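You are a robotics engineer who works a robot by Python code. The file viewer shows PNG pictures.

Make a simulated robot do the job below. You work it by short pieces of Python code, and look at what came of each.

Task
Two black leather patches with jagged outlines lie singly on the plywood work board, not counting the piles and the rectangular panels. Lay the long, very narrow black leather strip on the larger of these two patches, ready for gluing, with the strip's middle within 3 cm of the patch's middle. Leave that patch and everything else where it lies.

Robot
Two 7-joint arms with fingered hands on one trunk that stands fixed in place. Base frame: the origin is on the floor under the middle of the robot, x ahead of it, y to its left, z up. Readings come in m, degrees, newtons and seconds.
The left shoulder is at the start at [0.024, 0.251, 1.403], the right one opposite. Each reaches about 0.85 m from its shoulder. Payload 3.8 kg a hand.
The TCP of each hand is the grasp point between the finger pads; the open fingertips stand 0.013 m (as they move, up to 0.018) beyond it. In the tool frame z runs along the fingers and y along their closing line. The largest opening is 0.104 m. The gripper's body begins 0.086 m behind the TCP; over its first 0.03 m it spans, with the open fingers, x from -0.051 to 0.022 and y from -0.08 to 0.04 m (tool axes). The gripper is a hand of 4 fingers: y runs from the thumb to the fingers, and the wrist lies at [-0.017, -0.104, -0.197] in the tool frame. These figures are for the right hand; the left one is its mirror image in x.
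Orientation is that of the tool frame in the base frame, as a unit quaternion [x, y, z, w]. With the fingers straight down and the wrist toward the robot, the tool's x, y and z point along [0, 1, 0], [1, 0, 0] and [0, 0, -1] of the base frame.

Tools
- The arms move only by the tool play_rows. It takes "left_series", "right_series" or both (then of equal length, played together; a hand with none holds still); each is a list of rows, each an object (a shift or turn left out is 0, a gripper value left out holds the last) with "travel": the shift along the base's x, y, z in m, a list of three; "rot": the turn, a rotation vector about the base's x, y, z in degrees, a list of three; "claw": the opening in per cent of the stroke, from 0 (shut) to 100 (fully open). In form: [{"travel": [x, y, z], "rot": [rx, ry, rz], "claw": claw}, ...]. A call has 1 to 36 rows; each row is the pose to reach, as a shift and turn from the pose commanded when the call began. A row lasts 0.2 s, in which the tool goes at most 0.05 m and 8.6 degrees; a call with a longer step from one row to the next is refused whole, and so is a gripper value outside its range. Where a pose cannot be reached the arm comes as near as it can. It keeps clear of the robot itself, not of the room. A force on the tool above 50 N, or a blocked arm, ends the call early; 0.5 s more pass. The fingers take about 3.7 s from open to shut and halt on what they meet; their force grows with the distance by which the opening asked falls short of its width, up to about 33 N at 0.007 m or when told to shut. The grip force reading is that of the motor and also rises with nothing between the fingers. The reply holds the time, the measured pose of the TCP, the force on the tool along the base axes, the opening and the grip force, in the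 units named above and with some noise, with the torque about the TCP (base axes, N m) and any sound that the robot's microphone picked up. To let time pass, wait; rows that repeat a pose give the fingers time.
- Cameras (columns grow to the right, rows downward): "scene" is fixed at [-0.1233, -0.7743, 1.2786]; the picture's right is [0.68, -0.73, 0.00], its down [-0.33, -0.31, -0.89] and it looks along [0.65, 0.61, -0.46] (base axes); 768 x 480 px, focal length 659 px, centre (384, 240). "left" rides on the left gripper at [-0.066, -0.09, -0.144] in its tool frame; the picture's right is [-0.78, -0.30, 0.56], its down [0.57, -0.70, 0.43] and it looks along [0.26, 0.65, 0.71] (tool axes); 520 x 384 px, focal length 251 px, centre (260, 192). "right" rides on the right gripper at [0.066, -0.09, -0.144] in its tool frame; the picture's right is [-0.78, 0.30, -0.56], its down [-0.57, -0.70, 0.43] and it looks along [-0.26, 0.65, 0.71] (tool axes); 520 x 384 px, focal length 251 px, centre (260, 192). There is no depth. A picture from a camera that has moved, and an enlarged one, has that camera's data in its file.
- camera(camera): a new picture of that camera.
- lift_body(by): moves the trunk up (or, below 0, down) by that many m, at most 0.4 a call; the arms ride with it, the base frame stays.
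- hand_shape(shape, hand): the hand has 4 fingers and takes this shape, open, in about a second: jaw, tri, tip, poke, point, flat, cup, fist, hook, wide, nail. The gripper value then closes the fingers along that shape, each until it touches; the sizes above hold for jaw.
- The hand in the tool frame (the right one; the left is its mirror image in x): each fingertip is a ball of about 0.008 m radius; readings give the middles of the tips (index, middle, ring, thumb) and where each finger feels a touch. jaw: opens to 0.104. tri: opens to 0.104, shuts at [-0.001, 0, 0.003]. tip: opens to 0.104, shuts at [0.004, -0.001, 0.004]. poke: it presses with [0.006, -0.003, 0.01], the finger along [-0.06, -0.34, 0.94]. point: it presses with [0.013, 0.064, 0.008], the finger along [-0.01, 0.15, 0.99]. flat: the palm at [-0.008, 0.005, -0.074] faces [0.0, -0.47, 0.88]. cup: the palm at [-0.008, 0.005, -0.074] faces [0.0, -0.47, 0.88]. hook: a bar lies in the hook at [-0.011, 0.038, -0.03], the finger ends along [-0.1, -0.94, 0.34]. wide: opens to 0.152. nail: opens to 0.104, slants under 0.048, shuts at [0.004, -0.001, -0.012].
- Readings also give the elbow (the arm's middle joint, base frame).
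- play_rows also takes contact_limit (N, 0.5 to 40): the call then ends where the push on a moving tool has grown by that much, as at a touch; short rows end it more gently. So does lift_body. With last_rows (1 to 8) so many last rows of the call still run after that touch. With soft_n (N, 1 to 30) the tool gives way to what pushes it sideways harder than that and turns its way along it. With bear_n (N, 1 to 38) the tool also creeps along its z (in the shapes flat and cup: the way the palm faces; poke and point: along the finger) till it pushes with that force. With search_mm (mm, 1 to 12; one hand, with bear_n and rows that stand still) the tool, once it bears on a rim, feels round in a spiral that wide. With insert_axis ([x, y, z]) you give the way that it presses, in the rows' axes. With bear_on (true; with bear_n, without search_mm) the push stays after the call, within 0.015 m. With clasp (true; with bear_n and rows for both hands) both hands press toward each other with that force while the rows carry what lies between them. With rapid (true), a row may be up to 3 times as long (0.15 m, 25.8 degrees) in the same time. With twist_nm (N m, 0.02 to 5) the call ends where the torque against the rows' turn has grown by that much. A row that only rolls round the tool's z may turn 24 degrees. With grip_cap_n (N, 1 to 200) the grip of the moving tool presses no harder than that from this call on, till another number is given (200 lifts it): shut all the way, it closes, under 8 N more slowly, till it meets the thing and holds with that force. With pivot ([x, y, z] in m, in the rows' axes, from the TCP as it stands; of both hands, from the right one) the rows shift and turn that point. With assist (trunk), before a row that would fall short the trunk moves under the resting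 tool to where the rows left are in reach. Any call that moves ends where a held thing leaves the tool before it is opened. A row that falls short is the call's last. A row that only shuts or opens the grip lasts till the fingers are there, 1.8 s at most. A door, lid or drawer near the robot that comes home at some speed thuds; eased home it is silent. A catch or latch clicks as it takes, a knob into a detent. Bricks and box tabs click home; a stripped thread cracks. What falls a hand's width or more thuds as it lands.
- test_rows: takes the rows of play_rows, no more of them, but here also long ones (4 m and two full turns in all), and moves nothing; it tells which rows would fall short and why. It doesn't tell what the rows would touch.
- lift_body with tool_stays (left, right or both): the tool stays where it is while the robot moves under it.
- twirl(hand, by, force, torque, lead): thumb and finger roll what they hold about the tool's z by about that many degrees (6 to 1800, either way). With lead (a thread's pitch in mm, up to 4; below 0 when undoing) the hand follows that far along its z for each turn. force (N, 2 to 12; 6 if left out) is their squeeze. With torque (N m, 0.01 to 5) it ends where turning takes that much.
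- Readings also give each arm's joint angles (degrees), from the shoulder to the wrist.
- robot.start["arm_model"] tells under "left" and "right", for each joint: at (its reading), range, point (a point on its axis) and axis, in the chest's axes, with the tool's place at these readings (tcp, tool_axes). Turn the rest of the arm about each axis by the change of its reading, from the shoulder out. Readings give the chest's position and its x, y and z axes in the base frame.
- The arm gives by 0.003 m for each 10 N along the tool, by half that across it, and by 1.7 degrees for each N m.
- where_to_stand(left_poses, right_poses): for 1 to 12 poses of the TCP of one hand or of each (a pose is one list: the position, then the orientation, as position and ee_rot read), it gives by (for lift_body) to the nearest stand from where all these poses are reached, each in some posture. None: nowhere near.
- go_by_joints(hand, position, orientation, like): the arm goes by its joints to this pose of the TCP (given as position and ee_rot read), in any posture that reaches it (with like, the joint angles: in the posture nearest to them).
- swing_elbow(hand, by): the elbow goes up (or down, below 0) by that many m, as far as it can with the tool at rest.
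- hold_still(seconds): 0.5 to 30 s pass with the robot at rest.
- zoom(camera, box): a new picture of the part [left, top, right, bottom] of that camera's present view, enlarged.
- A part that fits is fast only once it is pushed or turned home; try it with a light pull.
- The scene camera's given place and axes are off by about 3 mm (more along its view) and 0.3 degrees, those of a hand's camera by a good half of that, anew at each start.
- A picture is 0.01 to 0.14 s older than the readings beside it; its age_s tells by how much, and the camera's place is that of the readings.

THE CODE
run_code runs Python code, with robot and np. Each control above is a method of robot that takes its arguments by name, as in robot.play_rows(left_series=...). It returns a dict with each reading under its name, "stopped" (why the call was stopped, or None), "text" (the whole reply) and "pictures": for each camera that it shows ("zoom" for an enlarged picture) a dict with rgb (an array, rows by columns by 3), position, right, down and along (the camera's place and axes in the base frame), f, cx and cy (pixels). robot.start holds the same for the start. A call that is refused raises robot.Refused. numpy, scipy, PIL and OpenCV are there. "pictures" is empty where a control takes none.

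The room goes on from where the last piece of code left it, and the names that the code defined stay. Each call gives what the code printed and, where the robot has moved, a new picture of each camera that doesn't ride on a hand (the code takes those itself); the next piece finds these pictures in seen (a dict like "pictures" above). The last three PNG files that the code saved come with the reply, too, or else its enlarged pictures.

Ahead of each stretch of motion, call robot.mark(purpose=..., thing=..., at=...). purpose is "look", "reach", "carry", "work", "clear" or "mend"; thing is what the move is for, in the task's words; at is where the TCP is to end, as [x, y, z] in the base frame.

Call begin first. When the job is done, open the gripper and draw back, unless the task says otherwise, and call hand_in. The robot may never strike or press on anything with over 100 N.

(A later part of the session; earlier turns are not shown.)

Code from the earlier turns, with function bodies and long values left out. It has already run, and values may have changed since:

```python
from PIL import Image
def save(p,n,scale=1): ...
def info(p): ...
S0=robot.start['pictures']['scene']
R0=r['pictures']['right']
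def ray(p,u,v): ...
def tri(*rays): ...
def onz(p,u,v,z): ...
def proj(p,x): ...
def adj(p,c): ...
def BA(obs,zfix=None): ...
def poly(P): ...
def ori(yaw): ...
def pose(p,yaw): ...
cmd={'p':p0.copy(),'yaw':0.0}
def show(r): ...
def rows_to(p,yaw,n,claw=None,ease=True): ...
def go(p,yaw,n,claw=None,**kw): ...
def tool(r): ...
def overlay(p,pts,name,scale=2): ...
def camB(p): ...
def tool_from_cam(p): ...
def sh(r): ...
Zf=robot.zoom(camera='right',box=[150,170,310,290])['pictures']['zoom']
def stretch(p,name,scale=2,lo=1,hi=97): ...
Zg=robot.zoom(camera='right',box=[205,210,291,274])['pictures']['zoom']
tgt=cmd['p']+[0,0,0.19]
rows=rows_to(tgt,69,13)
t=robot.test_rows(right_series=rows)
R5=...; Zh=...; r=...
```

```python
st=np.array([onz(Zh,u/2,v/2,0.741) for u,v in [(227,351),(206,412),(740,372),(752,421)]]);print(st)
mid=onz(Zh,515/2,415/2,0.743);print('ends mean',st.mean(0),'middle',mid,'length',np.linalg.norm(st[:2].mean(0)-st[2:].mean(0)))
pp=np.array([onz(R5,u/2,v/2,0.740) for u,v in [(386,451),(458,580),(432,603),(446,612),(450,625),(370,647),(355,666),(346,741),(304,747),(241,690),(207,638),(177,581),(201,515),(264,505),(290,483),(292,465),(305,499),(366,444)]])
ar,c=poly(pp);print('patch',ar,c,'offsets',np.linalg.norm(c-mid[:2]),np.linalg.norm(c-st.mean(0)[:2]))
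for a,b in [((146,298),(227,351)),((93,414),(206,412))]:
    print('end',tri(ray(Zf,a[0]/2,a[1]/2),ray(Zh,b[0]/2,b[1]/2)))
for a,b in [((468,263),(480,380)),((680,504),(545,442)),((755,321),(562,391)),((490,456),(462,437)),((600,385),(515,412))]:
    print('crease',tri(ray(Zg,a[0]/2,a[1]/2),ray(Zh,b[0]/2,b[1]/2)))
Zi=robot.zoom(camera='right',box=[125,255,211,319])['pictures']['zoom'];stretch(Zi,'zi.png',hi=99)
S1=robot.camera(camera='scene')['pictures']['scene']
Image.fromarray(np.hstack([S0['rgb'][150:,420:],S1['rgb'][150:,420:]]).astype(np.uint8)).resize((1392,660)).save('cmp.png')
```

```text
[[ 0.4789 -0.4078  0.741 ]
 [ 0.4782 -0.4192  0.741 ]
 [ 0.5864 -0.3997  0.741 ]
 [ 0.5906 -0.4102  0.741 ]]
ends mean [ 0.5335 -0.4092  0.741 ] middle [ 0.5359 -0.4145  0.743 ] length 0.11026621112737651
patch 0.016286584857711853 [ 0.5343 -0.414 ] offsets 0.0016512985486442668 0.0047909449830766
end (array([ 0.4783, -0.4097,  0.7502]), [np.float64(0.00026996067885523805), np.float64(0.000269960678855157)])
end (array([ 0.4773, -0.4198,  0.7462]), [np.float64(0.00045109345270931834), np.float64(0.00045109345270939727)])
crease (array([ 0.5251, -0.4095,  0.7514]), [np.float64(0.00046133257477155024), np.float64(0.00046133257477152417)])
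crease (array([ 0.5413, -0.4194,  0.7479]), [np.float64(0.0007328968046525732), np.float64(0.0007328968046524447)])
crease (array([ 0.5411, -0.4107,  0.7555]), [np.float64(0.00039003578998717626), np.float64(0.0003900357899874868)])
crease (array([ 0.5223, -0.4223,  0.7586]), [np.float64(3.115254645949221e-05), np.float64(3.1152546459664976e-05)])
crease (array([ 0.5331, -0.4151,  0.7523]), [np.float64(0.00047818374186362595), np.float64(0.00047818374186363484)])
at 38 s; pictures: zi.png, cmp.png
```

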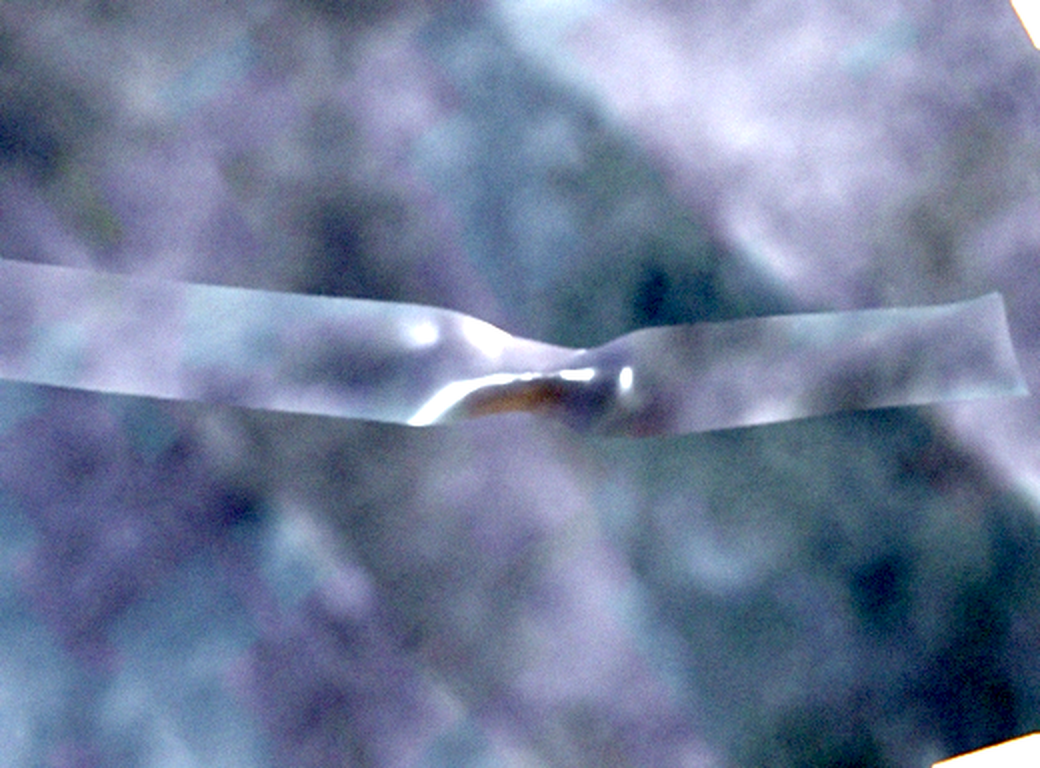

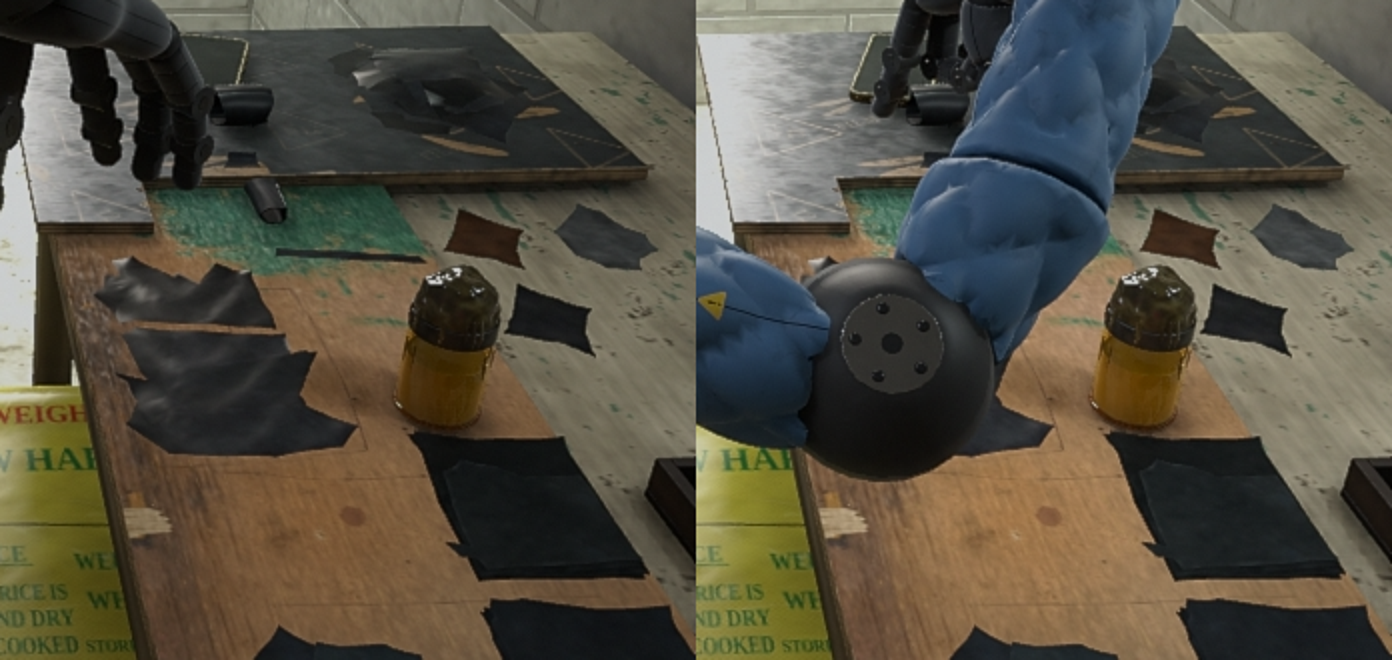

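```python
A=robot.zoom(camera='scene',box=[535,410,647,480])['pictures']['zoom'];stretch(A,'a.png',1.5,hi=30)
q={'rgb':R0['rgb'][290:384,215:350]};stretch(q,'b.png',8,hi=80)
```

```text
at 40 s; pictures: a.png, b.png
```

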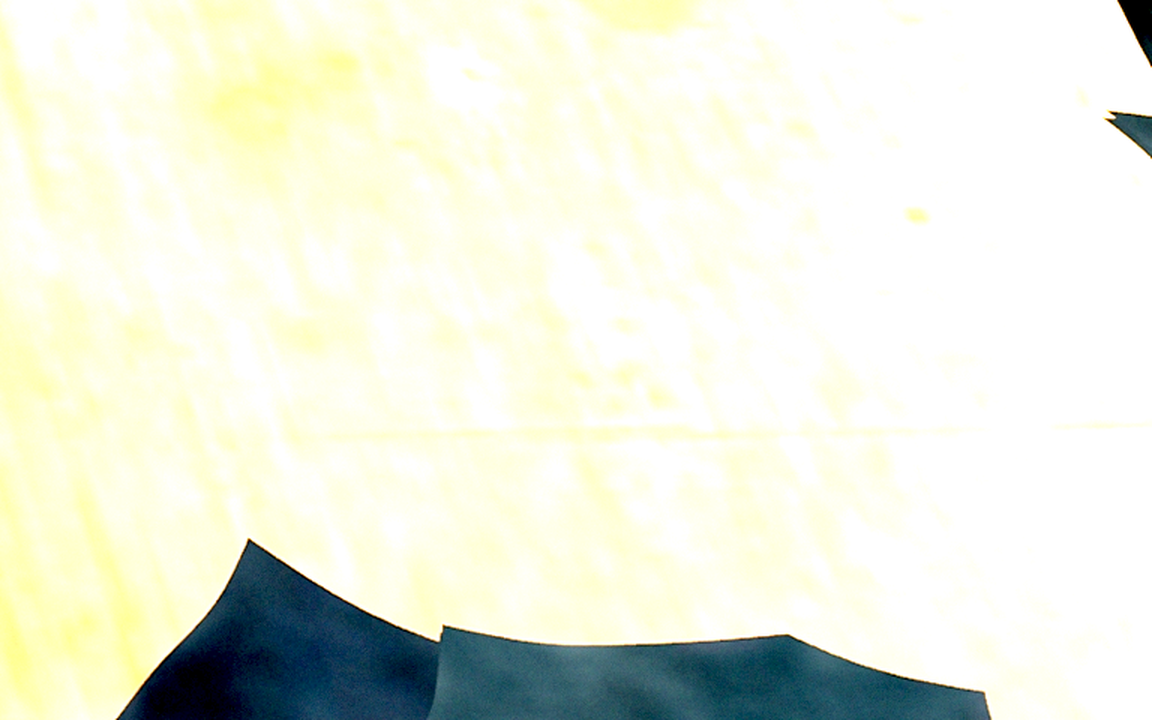

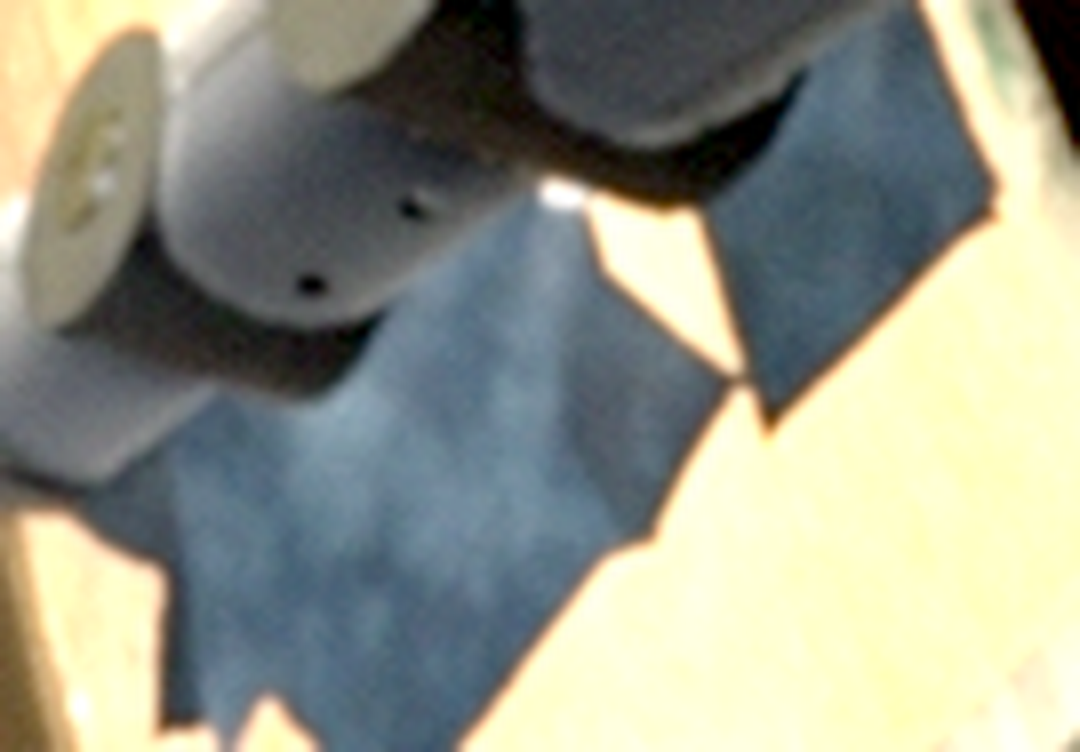

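```python
Zj=robot.zoom(camera='right',box=[80,215,260,348])['pictures']['zoom'];stretch(Zj,'zj.png',hi=70)
```

```text
at 42 s; pictures: zj.png
```

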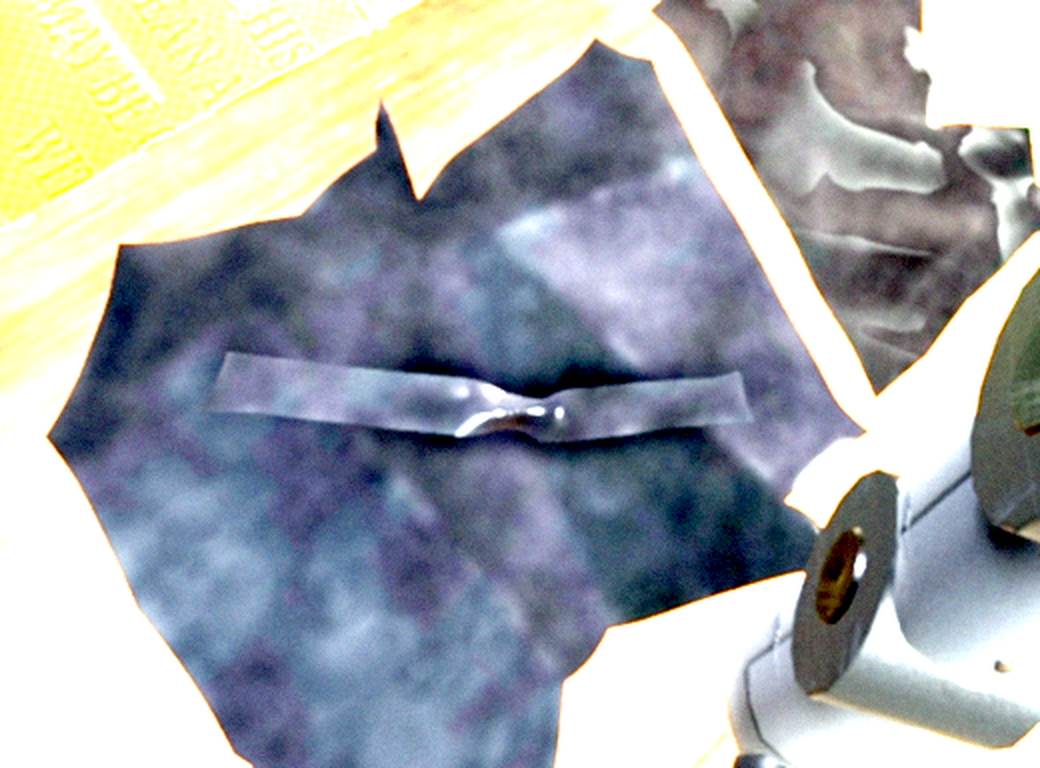

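Request:
hand_in()

```text
Handed in.
```

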